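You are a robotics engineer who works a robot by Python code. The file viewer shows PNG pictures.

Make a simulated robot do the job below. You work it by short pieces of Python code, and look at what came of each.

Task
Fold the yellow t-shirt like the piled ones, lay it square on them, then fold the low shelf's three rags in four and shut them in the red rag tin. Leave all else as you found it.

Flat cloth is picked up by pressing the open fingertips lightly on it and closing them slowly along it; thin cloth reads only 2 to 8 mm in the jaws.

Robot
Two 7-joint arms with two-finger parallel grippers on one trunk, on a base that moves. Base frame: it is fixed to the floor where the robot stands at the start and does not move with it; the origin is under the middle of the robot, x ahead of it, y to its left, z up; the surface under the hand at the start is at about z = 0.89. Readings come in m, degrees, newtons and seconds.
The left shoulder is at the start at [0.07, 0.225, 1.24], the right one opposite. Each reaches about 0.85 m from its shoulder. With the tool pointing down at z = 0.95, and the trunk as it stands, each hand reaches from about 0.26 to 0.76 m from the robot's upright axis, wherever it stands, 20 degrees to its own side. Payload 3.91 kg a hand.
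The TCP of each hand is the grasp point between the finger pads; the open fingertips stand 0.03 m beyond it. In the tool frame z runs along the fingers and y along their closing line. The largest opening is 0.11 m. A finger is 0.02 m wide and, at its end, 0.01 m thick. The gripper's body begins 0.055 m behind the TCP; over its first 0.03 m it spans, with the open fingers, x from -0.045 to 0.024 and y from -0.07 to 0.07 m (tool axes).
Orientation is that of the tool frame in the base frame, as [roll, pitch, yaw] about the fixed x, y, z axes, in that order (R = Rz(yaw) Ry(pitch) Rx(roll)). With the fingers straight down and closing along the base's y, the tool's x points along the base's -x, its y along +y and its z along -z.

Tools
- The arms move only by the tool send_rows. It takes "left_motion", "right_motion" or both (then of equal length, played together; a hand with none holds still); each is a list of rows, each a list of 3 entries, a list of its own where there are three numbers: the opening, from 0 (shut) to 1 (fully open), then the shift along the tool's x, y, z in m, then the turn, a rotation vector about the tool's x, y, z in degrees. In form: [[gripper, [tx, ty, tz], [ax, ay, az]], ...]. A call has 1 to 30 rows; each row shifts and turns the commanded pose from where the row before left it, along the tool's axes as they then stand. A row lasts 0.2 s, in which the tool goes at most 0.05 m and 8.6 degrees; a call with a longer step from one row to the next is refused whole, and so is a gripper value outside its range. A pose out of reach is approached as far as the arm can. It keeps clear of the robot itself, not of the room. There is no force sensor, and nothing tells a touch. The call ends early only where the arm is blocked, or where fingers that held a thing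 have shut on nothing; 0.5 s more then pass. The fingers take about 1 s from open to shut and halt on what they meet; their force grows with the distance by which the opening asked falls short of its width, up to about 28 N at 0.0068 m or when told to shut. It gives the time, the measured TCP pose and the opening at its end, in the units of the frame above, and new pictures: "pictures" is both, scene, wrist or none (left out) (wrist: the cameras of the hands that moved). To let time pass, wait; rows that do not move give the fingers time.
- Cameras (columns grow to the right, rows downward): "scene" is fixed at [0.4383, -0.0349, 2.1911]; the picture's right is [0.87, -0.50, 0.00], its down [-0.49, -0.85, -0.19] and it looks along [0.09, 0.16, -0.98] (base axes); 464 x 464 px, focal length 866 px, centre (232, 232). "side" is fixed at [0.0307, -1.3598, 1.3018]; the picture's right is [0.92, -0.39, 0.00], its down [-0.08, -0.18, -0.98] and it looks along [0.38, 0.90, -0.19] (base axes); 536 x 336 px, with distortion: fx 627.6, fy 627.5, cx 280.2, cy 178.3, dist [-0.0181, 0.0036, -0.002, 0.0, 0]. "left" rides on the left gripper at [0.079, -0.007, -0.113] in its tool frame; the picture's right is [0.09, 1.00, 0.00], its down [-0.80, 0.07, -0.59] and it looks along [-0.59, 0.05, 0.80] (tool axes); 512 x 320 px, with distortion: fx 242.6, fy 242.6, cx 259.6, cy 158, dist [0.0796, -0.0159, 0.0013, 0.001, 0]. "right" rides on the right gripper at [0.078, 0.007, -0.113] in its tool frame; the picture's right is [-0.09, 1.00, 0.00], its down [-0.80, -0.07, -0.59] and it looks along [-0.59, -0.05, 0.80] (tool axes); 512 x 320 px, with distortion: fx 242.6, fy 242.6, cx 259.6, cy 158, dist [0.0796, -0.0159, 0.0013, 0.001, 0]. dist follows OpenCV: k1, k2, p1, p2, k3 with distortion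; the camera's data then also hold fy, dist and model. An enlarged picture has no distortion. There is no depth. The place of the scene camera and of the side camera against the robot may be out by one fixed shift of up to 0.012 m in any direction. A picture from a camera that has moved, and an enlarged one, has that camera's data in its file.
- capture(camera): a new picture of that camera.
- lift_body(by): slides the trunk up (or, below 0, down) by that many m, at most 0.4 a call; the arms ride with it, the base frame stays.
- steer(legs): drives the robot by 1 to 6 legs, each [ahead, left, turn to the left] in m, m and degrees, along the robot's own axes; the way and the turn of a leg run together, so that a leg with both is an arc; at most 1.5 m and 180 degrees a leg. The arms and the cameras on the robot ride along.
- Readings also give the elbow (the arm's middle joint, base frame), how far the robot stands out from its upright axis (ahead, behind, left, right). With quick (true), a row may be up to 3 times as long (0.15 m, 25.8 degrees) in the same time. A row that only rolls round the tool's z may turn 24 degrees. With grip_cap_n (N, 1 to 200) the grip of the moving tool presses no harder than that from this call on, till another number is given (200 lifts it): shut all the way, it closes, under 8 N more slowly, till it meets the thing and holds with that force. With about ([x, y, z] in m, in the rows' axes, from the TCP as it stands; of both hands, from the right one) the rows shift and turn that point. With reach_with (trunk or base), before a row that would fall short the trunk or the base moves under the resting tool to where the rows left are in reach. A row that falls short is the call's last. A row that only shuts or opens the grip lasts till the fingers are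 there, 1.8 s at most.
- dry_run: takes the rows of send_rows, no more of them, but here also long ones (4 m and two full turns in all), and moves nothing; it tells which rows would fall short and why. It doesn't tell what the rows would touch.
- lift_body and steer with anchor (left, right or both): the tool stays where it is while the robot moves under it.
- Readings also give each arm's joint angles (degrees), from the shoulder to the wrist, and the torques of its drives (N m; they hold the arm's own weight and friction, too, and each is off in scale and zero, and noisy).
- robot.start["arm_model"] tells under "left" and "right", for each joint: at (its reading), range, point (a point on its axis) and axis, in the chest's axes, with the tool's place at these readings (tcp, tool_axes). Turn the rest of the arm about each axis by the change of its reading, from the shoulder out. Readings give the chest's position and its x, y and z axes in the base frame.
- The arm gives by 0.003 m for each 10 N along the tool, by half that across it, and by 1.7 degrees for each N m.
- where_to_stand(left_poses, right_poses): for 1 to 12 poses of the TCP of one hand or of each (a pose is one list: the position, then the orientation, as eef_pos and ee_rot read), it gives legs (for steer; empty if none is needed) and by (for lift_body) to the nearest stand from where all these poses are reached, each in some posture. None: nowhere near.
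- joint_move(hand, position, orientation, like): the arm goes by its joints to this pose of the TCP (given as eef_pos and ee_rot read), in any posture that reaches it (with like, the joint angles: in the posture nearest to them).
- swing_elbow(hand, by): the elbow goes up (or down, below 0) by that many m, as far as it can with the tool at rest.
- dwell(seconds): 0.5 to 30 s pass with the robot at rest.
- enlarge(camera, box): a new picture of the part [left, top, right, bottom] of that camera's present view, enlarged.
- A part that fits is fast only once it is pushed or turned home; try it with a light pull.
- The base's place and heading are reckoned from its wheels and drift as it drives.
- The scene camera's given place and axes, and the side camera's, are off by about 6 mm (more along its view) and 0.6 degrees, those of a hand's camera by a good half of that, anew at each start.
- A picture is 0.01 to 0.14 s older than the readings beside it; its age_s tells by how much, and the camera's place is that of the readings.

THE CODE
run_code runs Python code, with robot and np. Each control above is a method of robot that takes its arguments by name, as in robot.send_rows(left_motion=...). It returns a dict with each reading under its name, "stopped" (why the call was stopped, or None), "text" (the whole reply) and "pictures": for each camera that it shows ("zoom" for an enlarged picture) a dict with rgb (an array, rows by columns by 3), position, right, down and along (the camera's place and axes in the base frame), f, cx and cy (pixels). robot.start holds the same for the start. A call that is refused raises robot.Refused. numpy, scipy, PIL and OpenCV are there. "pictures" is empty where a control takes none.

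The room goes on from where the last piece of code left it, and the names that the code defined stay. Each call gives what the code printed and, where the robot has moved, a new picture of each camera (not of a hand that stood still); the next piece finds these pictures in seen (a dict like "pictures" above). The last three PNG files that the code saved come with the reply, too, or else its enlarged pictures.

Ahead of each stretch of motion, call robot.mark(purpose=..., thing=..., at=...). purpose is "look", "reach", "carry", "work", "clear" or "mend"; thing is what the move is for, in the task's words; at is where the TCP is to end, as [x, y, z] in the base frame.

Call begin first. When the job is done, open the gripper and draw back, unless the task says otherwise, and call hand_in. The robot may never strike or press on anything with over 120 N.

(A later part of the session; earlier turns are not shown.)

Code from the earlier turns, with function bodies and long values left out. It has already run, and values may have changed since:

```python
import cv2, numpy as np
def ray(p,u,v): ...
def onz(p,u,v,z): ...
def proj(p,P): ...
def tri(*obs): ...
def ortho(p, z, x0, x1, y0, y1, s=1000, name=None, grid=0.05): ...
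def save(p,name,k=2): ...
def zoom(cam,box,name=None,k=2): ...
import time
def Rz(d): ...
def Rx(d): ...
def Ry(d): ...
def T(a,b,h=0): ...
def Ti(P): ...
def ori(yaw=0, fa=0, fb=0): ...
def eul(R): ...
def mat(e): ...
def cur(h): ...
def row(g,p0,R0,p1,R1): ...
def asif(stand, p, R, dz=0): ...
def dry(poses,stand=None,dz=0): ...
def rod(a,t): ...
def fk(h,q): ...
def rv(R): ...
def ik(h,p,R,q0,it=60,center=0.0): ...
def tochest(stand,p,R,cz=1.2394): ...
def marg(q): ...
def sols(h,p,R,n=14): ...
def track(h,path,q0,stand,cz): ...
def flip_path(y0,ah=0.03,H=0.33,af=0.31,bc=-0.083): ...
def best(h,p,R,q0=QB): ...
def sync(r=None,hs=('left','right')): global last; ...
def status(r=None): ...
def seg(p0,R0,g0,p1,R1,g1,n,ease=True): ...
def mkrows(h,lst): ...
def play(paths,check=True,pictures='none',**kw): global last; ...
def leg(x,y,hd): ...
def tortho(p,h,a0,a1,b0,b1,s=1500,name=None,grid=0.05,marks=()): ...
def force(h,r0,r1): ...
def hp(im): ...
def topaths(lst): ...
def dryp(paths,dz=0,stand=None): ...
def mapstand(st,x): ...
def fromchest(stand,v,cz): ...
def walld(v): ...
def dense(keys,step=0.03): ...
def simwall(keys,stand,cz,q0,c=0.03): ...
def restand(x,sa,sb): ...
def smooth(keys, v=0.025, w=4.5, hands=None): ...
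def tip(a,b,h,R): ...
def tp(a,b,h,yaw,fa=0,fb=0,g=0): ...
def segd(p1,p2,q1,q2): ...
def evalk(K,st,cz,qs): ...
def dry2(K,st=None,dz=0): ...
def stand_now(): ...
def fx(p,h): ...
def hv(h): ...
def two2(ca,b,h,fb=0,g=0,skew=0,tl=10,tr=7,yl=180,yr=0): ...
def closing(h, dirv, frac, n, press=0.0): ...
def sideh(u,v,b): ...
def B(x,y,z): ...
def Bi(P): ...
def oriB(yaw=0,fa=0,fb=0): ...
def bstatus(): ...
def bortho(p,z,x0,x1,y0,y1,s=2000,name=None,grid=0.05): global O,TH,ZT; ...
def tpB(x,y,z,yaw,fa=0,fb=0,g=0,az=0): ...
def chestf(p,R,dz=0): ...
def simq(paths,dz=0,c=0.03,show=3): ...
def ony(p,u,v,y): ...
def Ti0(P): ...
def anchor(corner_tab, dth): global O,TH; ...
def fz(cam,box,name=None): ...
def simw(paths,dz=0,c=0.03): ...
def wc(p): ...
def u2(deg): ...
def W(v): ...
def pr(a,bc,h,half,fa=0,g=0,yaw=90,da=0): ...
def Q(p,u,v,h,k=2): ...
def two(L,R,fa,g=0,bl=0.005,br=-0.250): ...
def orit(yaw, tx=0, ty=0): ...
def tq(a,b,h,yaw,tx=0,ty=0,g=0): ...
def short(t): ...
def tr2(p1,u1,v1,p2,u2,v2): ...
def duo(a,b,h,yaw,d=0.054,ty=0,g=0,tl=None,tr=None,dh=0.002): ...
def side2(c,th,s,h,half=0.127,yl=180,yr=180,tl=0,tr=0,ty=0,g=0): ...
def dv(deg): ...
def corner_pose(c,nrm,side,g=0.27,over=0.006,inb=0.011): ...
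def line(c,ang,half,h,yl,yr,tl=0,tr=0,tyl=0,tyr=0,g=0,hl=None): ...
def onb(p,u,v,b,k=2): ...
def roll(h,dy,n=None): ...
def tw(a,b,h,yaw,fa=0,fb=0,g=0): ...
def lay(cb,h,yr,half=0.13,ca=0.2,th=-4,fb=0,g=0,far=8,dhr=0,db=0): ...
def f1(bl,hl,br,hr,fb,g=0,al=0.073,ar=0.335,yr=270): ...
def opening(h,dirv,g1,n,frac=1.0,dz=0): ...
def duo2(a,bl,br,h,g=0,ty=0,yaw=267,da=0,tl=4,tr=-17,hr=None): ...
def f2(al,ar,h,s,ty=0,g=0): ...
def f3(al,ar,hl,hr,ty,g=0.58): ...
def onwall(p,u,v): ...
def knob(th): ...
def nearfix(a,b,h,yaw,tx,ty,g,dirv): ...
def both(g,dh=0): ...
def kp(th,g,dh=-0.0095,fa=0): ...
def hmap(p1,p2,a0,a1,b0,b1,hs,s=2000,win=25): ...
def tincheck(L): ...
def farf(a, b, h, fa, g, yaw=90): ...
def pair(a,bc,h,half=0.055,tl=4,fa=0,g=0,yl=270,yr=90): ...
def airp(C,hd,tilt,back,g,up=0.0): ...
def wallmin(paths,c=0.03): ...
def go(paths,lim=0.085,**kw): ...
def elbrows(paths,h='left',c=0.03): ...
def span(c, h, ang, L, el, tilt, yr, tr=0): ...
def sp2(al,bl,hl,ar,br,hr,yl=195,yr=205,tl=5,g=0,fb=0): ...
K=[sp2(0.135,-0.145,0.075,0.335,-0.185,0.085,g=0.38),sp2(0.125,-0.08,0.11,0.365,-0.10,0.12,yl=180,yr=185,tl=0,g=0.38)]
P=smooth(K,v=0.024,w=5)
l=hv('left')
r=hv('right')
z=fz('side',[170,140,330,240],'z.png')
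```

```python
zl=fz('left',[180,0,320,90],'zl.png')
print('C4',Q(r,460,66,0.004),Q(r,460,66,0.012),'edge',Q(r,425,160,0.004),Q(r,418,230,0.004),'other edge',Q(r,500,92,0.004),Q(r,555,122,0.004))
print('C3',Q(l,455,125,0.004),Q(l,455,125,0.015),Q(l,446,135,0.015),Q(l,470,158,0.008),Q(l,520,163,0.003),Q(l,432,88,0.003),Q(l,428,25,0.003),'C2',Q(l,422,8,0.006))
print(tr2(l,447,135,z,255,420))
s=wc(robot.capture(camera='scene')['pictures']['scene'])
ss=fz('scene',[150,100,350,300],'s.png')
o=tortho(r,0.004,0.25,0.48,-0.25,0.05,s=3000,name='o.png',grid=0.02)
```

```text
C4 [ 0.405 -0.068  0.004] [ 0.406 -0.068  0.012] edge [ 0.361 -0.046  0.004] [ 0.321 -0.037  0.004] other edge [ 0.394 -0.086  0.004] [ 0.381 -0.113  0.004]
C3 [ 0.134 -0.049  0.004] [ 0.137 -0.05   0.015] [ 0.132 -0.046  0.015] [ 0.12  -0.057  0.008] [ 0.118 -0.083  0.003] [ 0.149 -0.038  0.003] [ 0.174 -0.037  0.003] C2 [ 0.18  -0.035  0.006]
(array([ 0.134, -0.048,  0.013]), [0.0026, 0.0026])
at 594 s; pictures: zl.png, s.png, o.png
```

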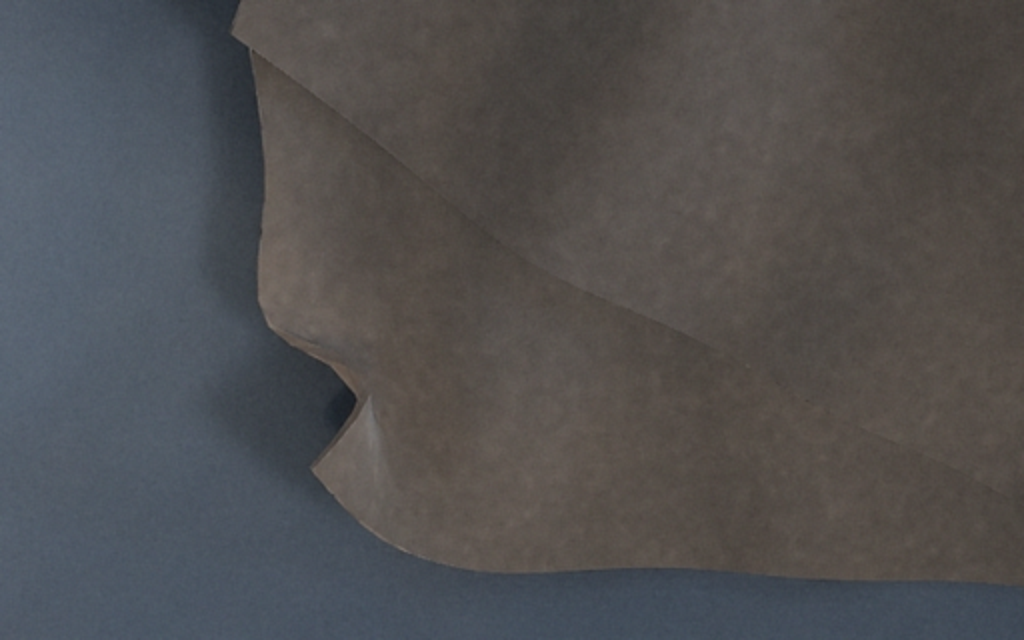

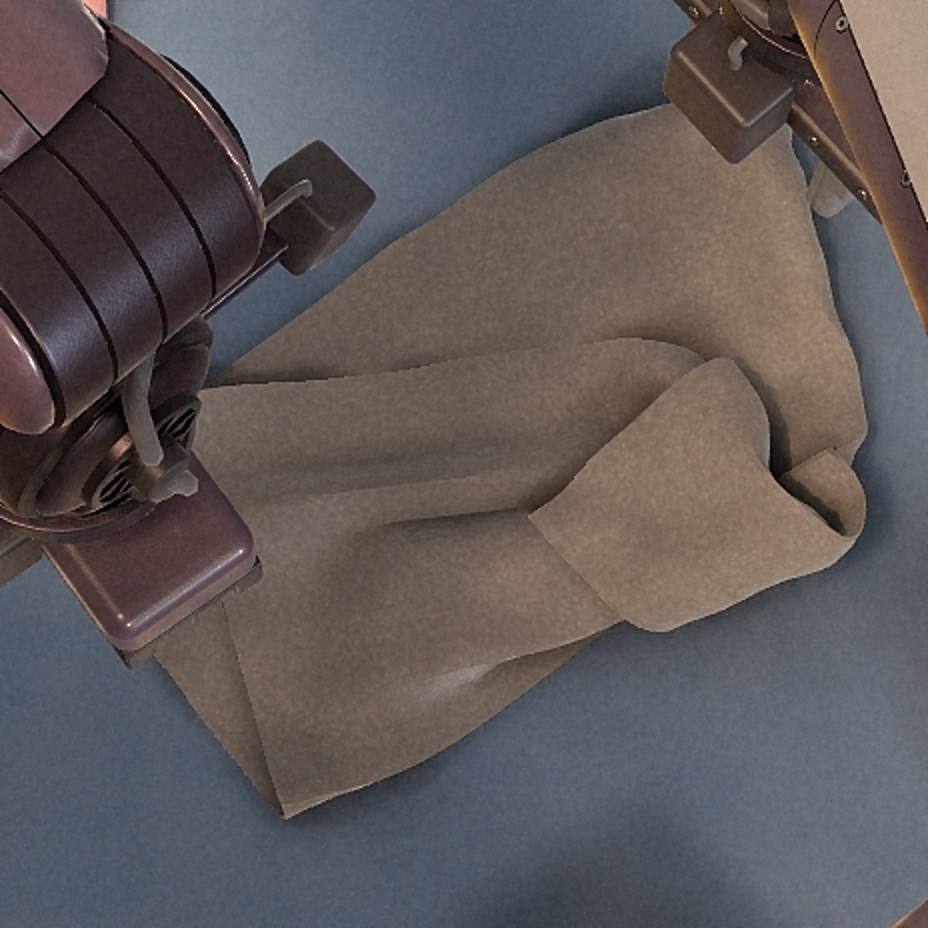

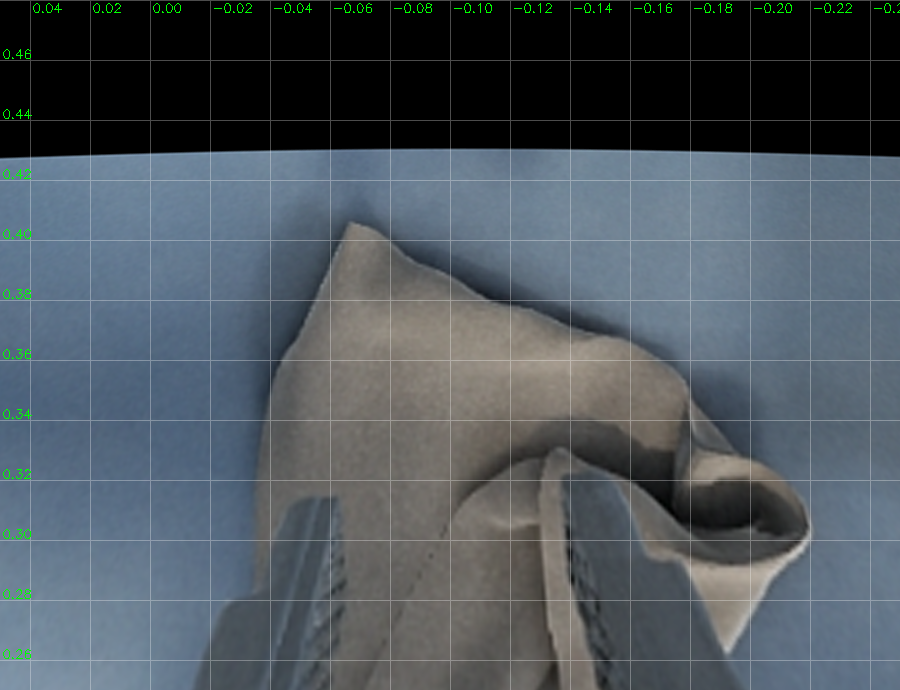

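```python
cr=corner_pose((0.405,-0.068),63,1,g=0.40,over=0.008,inb=0.012);print(cr)
def pin2(h,g=0.40):return {'left':tp(0.134,-0.072,h,180,0,0,g),'right':tp(cr[0],cr[1],h,153,0,0,g)}
robot.mark(purpose='reach',thing='grey rag',at=T(cr[0],cr[1],0.028).round(3).tolist())
K=[pin2(0.04),pin2(-0.002)]
print(short(dry2(K)))
P=smooth(K,v=0.018,w=5)
print(go(P));status()
l=hv('left');save(l,'l.png');r=hv('right');save(r,'r.png')
```

```text
[ 0.381 -0.089]
every row is in reach
True
t 597.3 stopped None base [0.2146, 0.0771, 19.2] chest z 1.4175
  left tab [ 0.135 -0.073  0.032] rot [180.0, -0.2, 3.1] gap 0.0437 lag [ 0.7 -0.6  3.5] q [  80   13 -126  100  -54  -17  -20] elb [0.463, 0.452, 1.352]
  right tab [ 0.383 -0.088  0.032] rot [-179.8, -0.1, -24.2] gap 0.0437 lag [1.8 1.2 4.1] q [  73   -5 -118   35  -60   11    0] elb [0.602, 0.017, 1.322]
at 597 s; pictures: scene, right, left, side, l.png, r.png
```

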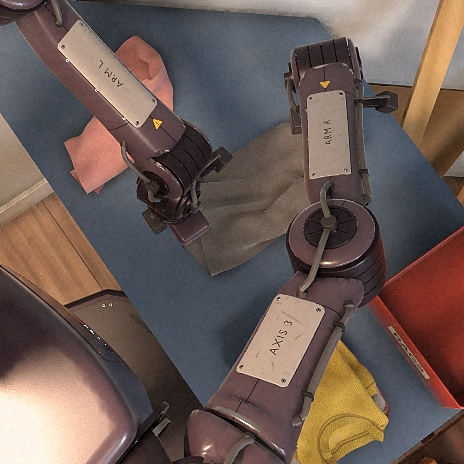

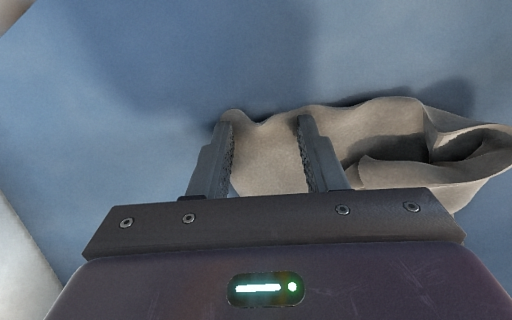

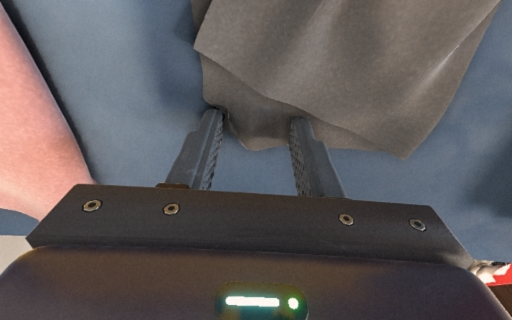

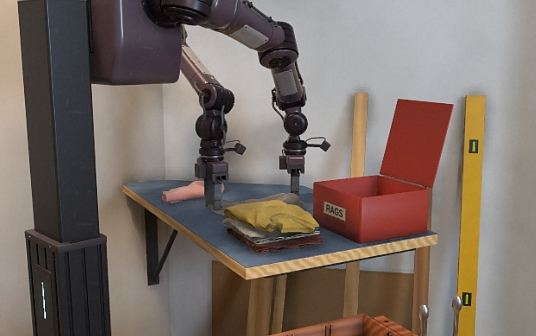

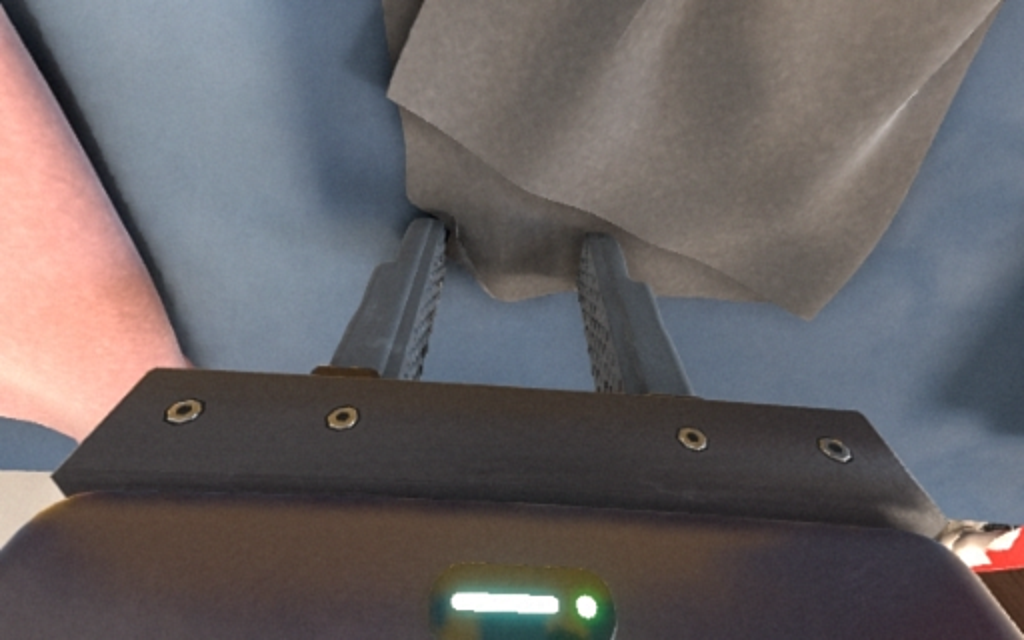

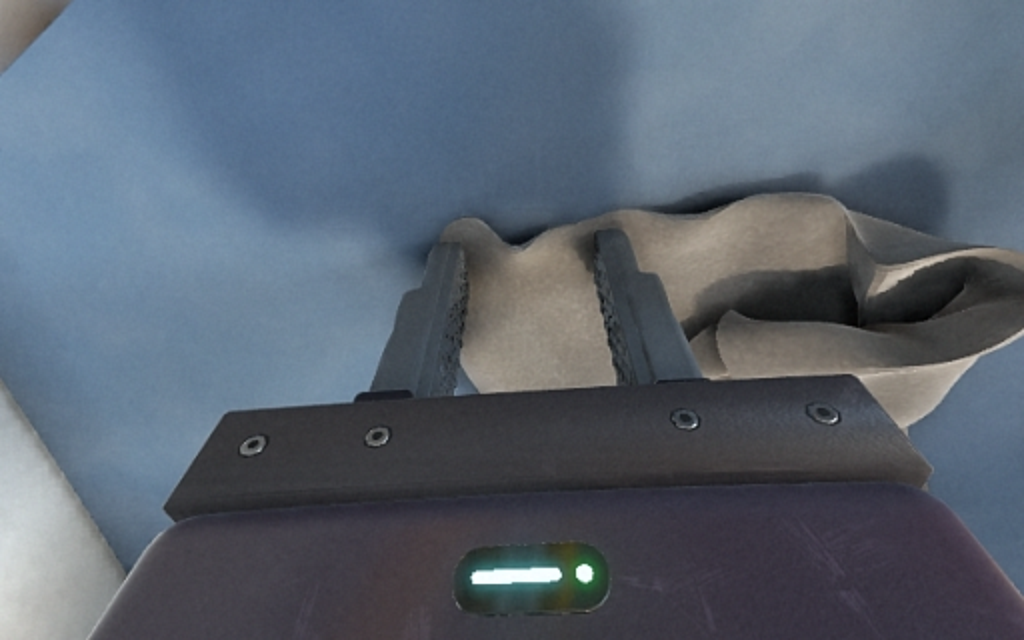

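```python
P={'left':closing('left',dv(90),0.5,9),'right':closing('right',dv(63),0.5,9)}
print(play(P));status()
robot.mark(purpose='work',thing='grey rag',at=T(0.385,-0.01,0.33).round(3).tolist())
def edge(cb,h,yr=176,half=0.128,ca=0.258,th=-4,far=6,fb=0,g=0,yl=None):
    u=np.array([np.cos(np.radians(th)),np.sin(np.radians(th))]);L=np.array([ca,cb])-half*u;R=np.array([ca,cb])+half*u
    return {'left':tp(L[0],L[1],h,180+th if yl is None else yl,0,fb,g),'right':tp(R[0],R[1],h,yr,far,fb,g)}
P=smooth([edge(-0.07,0.05,160,0.127,0.26,-4,3)],v=0.018)
print(go(P));status()
l=hv('left');save(l,'l.png');r=hv('right');save(r,'r.png')
```

```text
True
t 604.2 stopped None base [0.2146, 0.0771, 19.2] chest z 1.4176
  left tab [ 0.136 -0.065  0.032] rot [179.5, -0.4, 3.0] gap 0.0062 lag [ 1.7 -2.4  3.7] q [  80   15 -126  101  -52  -17  -22] elb [0.459, 0.46, 1.355]
  right tab [ 0.387 -0.08   0.033] rot [179.9, 0.1, -24.0] gap 0.0066 lag [1.9 0.4 4.6] q [  72  -10 -121   27  -61   15   -2] elb [0.588, 0.037, 1.316]
True
t 606.4 stopped None base [0.2146, 0.0771, 19.2] chest z 1.4175
  left tab [ 0.134 -0.062  0.08 ] rot [179.9, 0.0, -0.7] gap 0.0035 lag [ 1.1 -0.8 -0.2] q [  86   17 -123  109  -58  -14  -21] elb [0.458, 0.471, 1.386]
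  right tab [ 0.386 -0.079  0.08 ] rot [-178.8, -2.9, -17.1] gap 0.002 lag [ 0.9  0.2 -0.5] q [  80    0 -116   49  -62    6    0] elb [0.621, -0.002, 1.358]
at 607 s; pictures: scene, right, left, side, l.png, r.png
```

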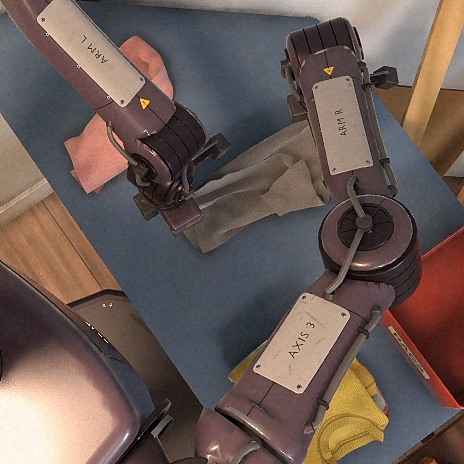

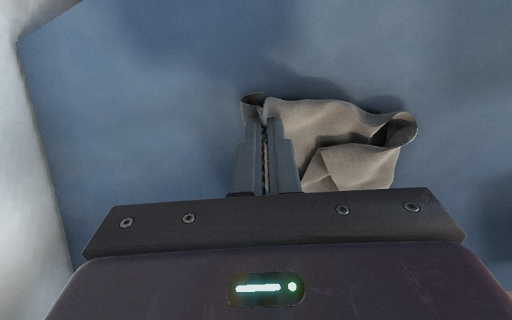

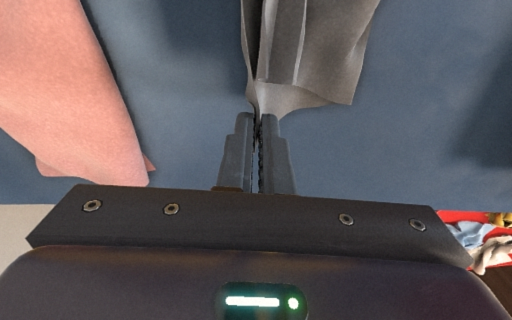

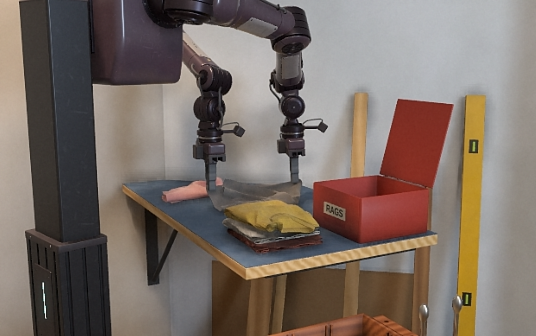

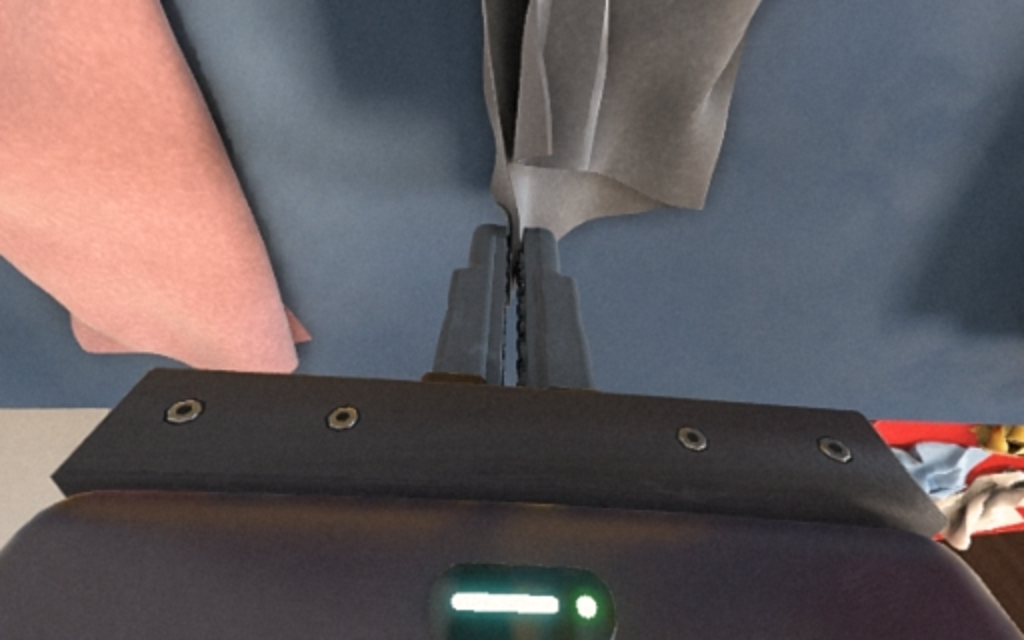

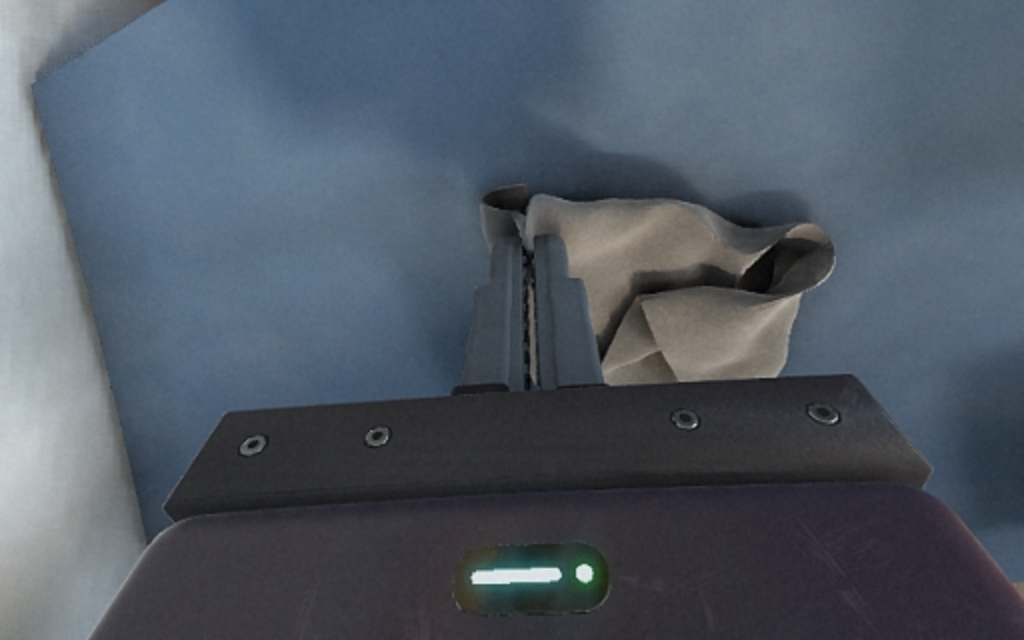

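```python
K=[edge(-0.06,0.16,170,0.128,0.255,-4,5),edge(-0.03,0.26,176,0.128,0.25,-4,7),edge(-0.005,0.30,176,0.128,0.25,-4,8)]
print(short(dry2(K)))
P=smooth(K,v=0.026);simw(P)
print(go(P));status()
time.sleep(1)
z=fz('side',[170,70,350,215],'z.png')
l=hv('left');save(l,'l.png')
```

```text
every row is in reach
left err 0.000 marg 10 elbow-wall 0.126 wrist-wall 0.299 cam-wall 0.243 [ 125.   39. -111.  133.  -73.   21.  -17.]
right err 0.000 marg 8 elbow-wall 0.453 wrist-wall 0.155 cam-wall 0.105 [ 111.   -7. -116.   59.  -75.   25.   -5.]
True
t 609.8 stopped None base [0.2146, 0.0771, 19.2] chest z 1.4172
  left tab [0.123 0.004 0.33 ] rot [179.9, 0.0, -0.7] gap 0.0035 lag [ 1.1 -0.3 -0.3] q [ 125   38 -111  134  -72   21  -16] elb [0.346, 0.538, 1.555]
  right tab [ 0.375 -0.014  0.33 ] rot [-179.5, -7.8, -1.1] gap 0.002 lag [1.  0.3 0.2] q [ 114   -7 -119   61  -72   28   -2] elb [0.592, 0.024, 1.527]
at 611 s; pictures: scene, right, left, side, z.png, l.png
```

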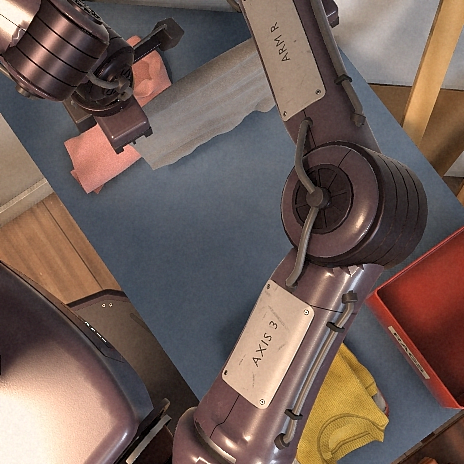

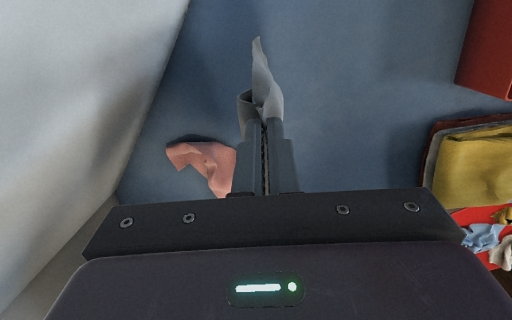

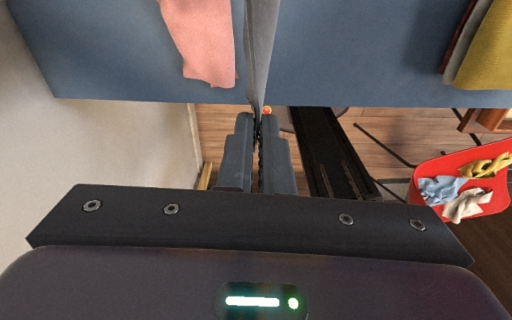

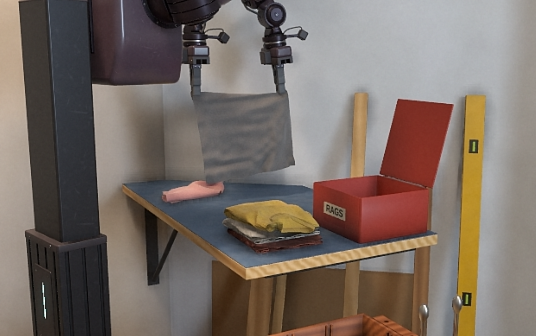

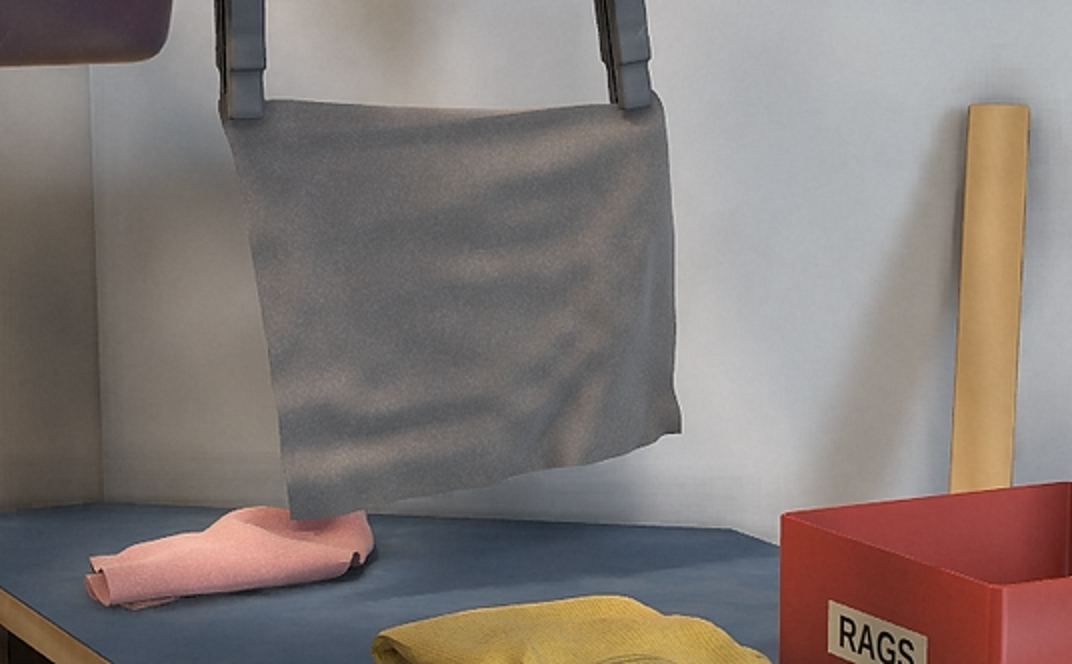

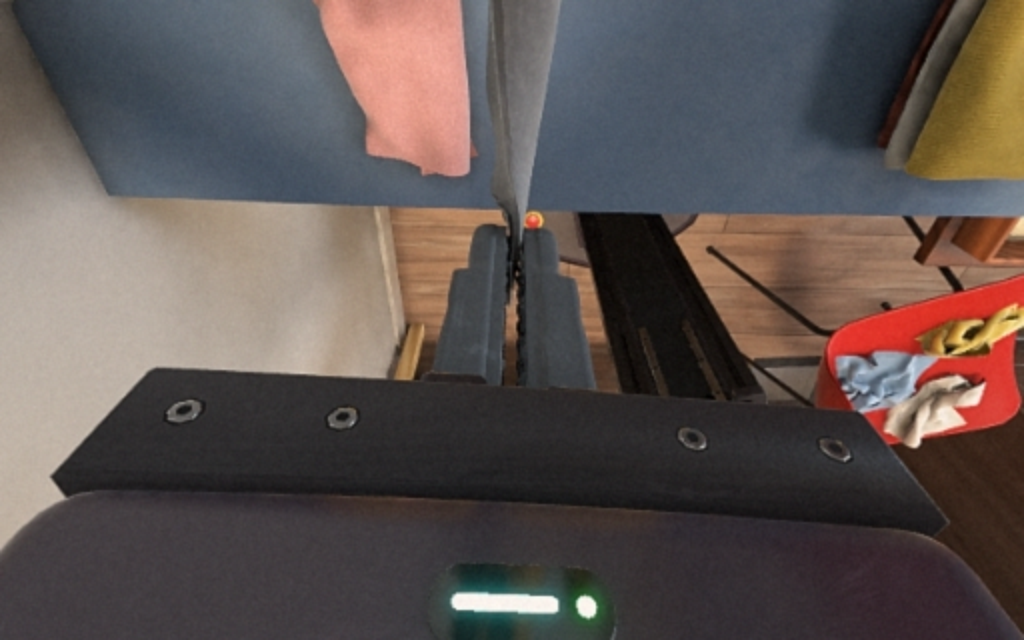

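```python
print('tipL',onb(z,241,118,0.004),'tipR',onb(z,633,108,-0.014))
print('near corner',onb(z,290,520,0.002),'far corner',onb(z,682,433,-0.014),'mid',onb(z,500,478,-0.006))
r=hv('right');zr=fz('right',[190,20,330,140],'zr.png')
zz=fz('side',[255,80,305,111],'zz.png')
print(tr2(r,514,72,z,682-14,433+6))
```

```text
tipL [0.13  0.004 0.302] tipR [ 0.386 -0.014  0.302]
near corner [0.154 0.002 0.057] far corner [ 0.422 -0.014  0.091] mid [ 0.294 -0.006  0.072]
(array([ 0.423, -0.006,  0.085]), [0.0053, 0.0053])
at 613 s; pictures: zr.png, zz.png
```

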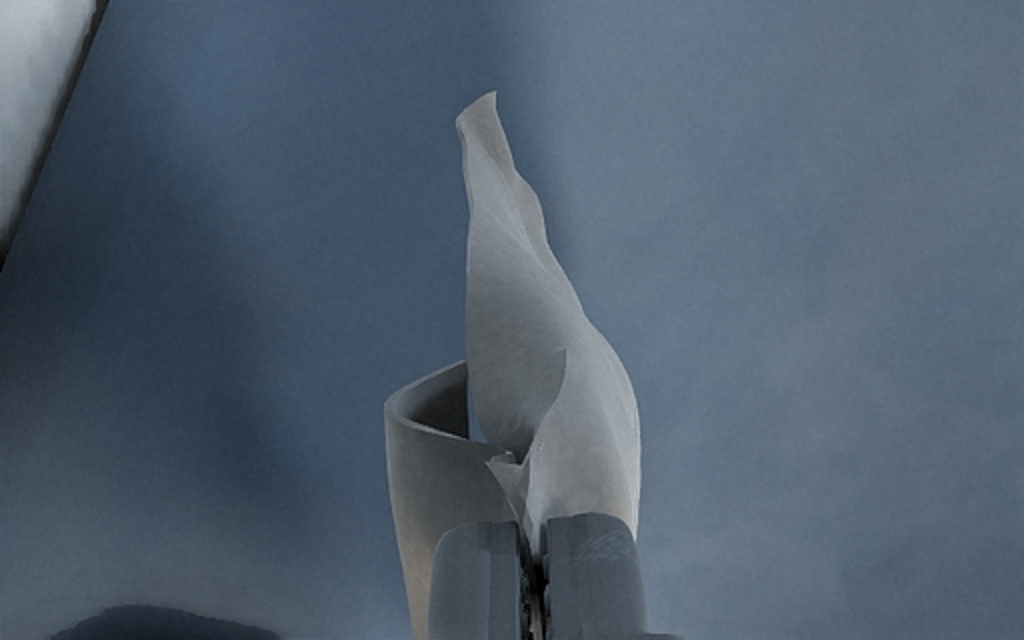

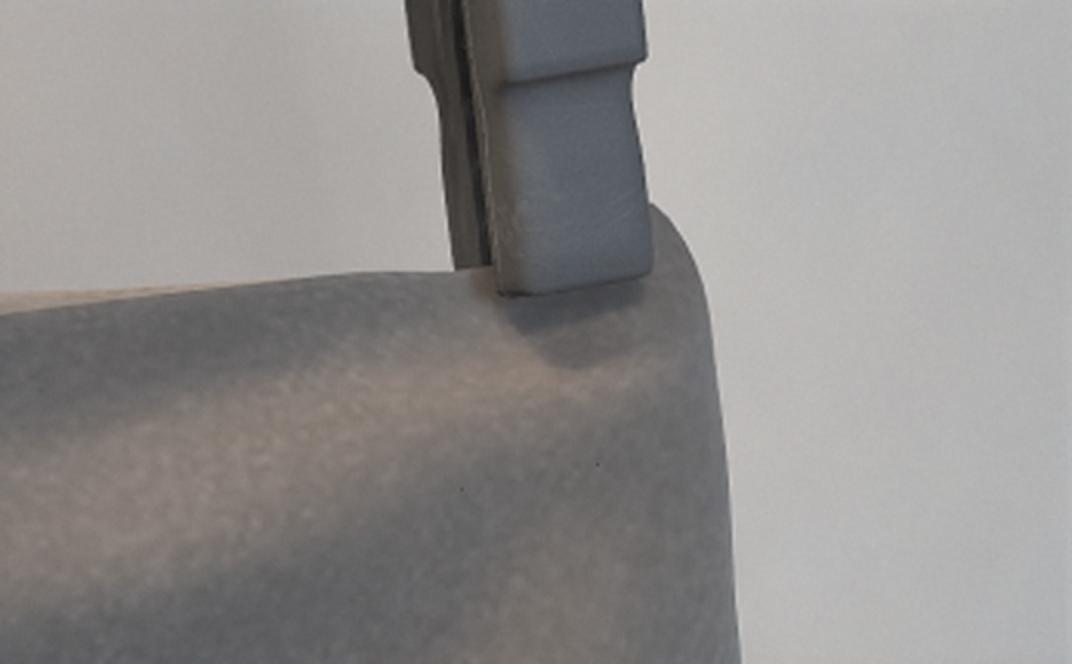

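```python
def drag(x,y,LL,LR,b0=-0.005,ca=0.25,half=0.1265,th=-4,far=7,fb=0,g=0,yl=None,yr=None):
    # x: share of the hanging length toward -b, y: share upward
    u=np.array([np.cos(np.radians(th)),np.sin(np.radians(th))]);n=np.array([u[1],-u[0]])
    L=np.array([ca,b0])-half*u+n*x*LL;R=np.array([ca,b0])+half*u+n*x*LR
    return {'left':tp(L[0],L[1],y*LL,180+th if yl is None else yl,0,fb,g),'right':tp(R[0],R[1],y*LR,180+th if yr is None else yr,far,fb,g)}
LL,LR=0.245,0.211
K=[drag(-0.02,1.06,LL,LR,ca=0.258),drag(0.16,0.93,LL,LR,ca=0.258),drag(0.43,0.745,LL,LR,ca=0.258),drag(0.70,0.51,LL,LR,ca=0.258),drag(0.92,0.30,LL,LR,ca=0.258)]
print(short(dry2(K)))
P=smooth(K,v=0.02);simw(P)
print(go(P));status()
time.sleep(0.5)
s=wc(robot.capture(camera='scene')['pictures']['scene']);tortho(s,0.003,0.0,0.48,-0.32,0.12,s=2000,name='o.png')
l=hv('left');save(l,'l.png');r=hv('right');save(r,'r.png')
```

```text
every row is in reach
left err 0.000 marg 9 elbow-wall 0.127 wrist-wall 0.289 cam-wall 0.233 [  90.  -14. -121.   98.  -59.   -5.    1.]
right err 0.000 marg 12 elbow-wall 0.439 wrist-wall 0.146 cam-wall 0.096 [  92.   23. -127.   84.  -52.   -2.   -8.]
True
t 618.2 stopped None base [0.2146, 0.0771, 19.2] chest z 1.4173
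  left tab [ 0.117 -0.222  0.103] rot [-180.0, -0.1, -0.7] gap 0.0035 lag [ 1.  -0.8 -0.1] q [  87  -12 -119   98  -63   -7    0] elb [0.505, 0.325, 1.392]
  right tab [ 0.368 -0.207  0.092] rot [-179.3, -7.2, -1.2] gap 0.002 lag [ 0.7  0.5 -0.7] q [  89   25 -122   84  -55   -5  -10] elb [0.649, -0.133, 1.401]
at 618 s; pictures: scene, right, left, side, o.png, l.png, r.png
```

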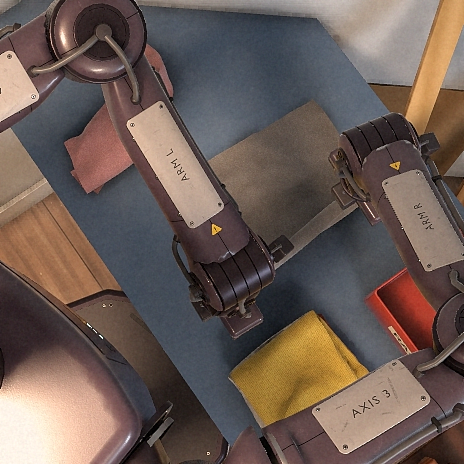

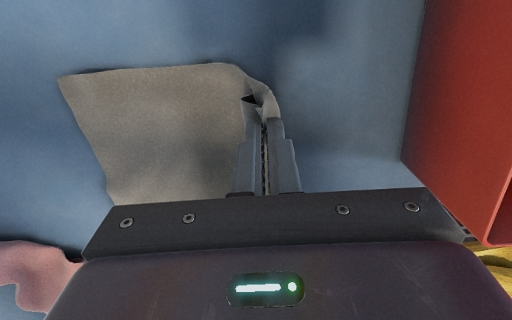

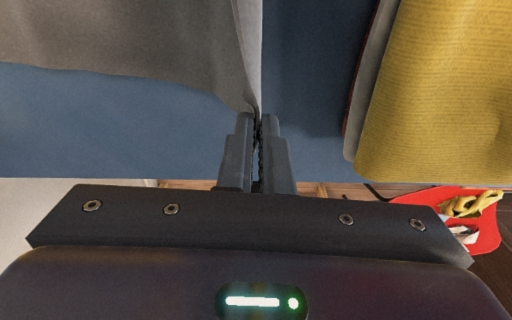

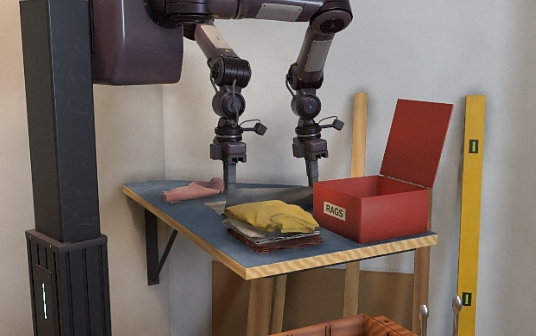

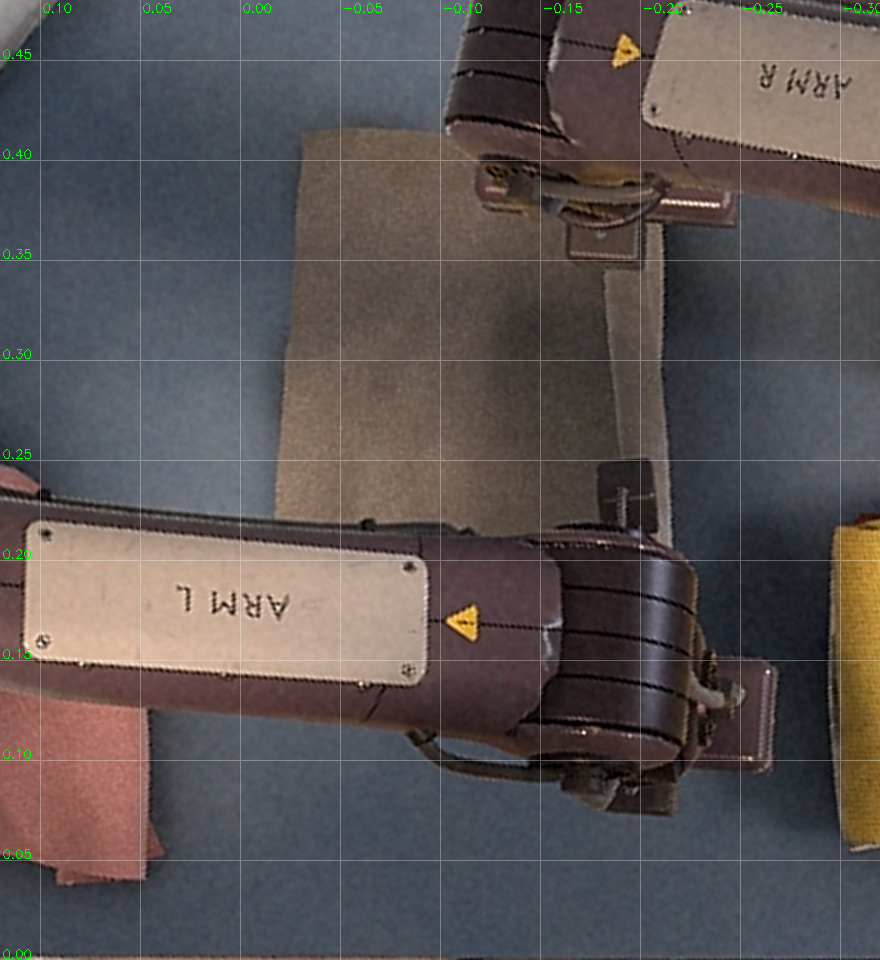

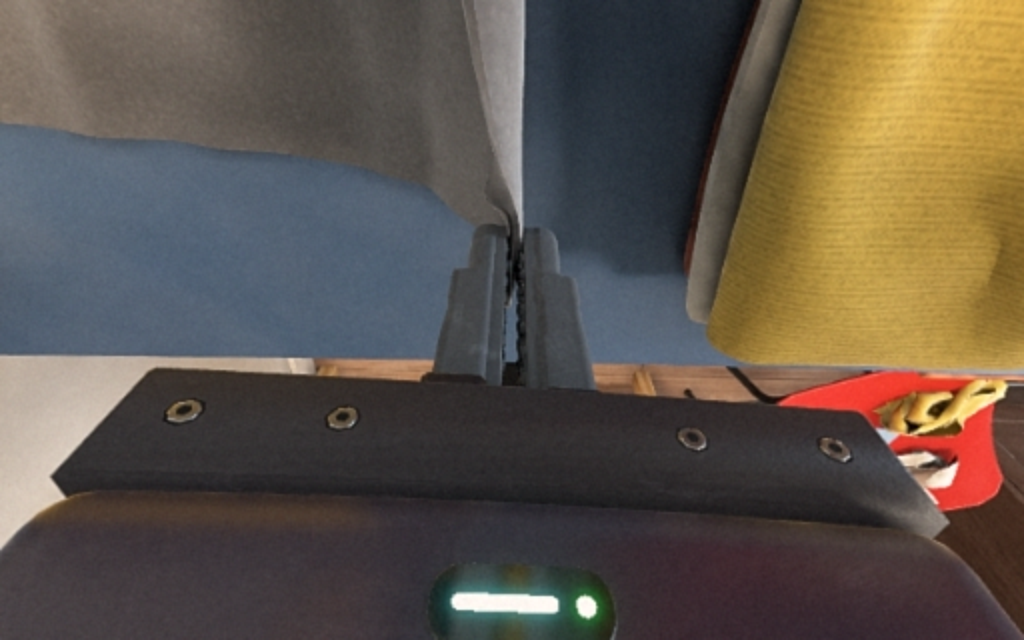

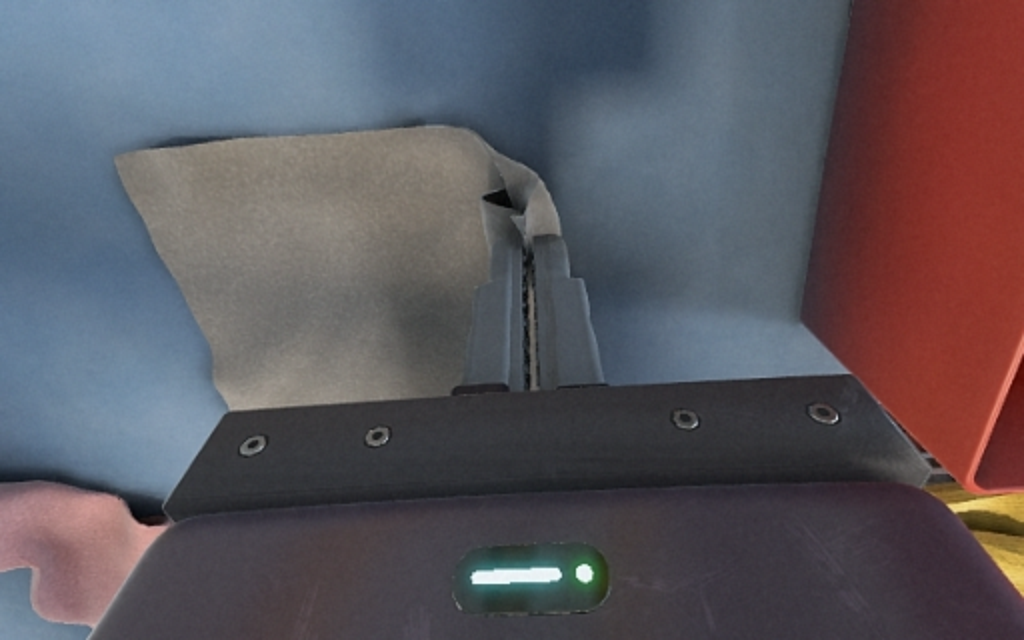

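```python
print('far corner',Q(r,115,157,0.003),'edge',Q(r,165,262,0.002),Q(r,215,385,0.002),'far side',Q(r,250,138,0.003),Q(r,400,128,0.003))
print('near side',Q(l,5,124,0.002),Q(l,150,142,0.002),Q(l,300,158,0.002),Q(l,400,180,0.004))
z=fz('side',[190,180,270,230],'z.png')
```

```text
far corner [ 0.418 -0.042  0.003] edge [ 0.372 -0.037  0.002] [ 0.302 -0.026  0.002] far side [ 0.418 -0.099  0.003] [ 0.413 -0.16   0.003]
near side [ 0.129 -0.015  0.002] [ 0.124 -0.068  0.002] [ 0.12  -0.128  0.002] [ 0.113 -0.17   0.004]
at 618 s; pictures: z.png
```

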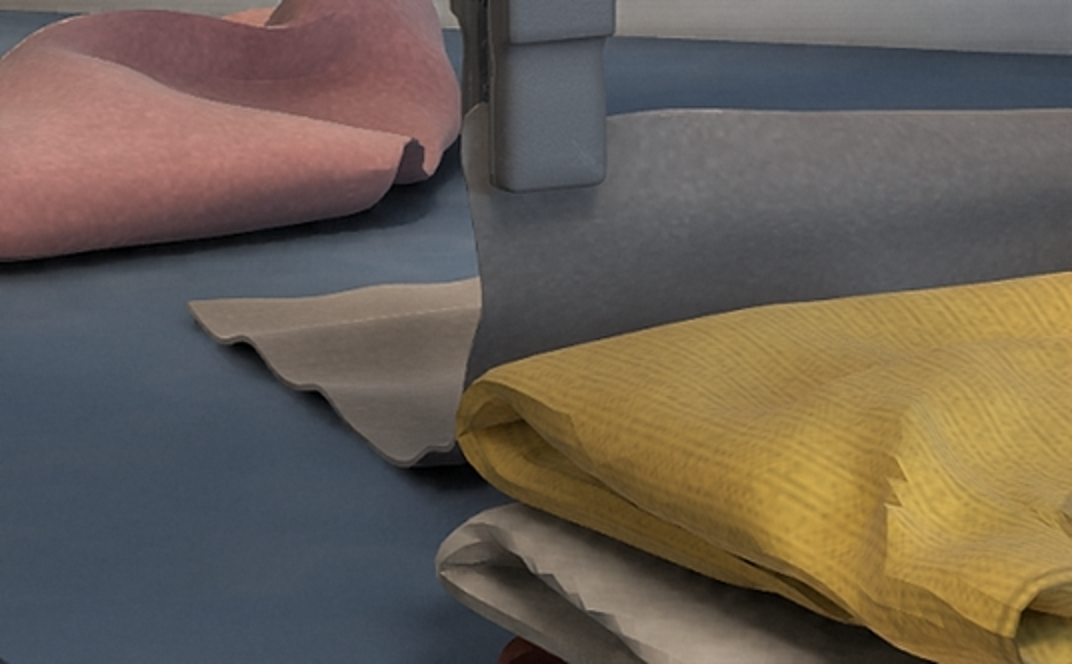

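```python
def fk1(L,R,fb=0,g=0,far=6,th=-5):
    return {'left':tp(L[0],L[1],L[2],180+th,0,fb,g),'right':tp(R[0],R[1],R[2],180+th,far,fb,g)}
K=[fk1((0.122,-0.17,0.088),(0.375,-0.18,0.068),4),fk1((0.129,-0.11,0.082),(0.381,-0.135,0.064),10),fk1((0.135,-0.06,0.055),(0.386,-0.095,0.052),16),fk1((0.137,-0.036,0.028),(0.388,-0.08,0.036),18)]
print(short(dry2(K)))
P=smooth(K,v=0.018);simw(P)
print(go(P));status()
time.sleep(0.5)
l=hv('left');save(l,'l.png');r=hv('right');save(r,'r.png')
z=fz('side',[190,160,320,240],'z.png')
```

```text
every row is in reach
left err 0.000 marg 12 elbow-wall 0.231 wrist-wall 0.341 cam-wall 0.302 [  87.   -1. -132.   98.  -67.  -11.  -10.]
right err 0.000 marg 25 elbow-wall 0.519 wrist-wall 0.217 cam-wall 0.182 [  78.   17. -114.   67.  -42.    1.  -18.]
True
t 621.4 stopped None base [0.2146, 0.0771, 19.2] chest z 1.4166
  left tab [ 0.137 -0.045  0.057] rot [-161.9, 1.4, -1.7] gap 0.0035 lag [0.2 0.3 0.5] q [  86   -1 -131   98  -69  -12  -10] elb [0.494, 0.387, 1.382]
  right tab [ 0.385 -0.088  0.064] rot [-161.5, -4.6, -1.7] gap 0.002 lag [0.3 0.9 0. ] q [  79   17 -116   69  -40    1  -16] elb [0.642, -0.091, 1.3529]
at 621 s; pictures: scene, right, left, side, l.png, r.png, z.png
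```

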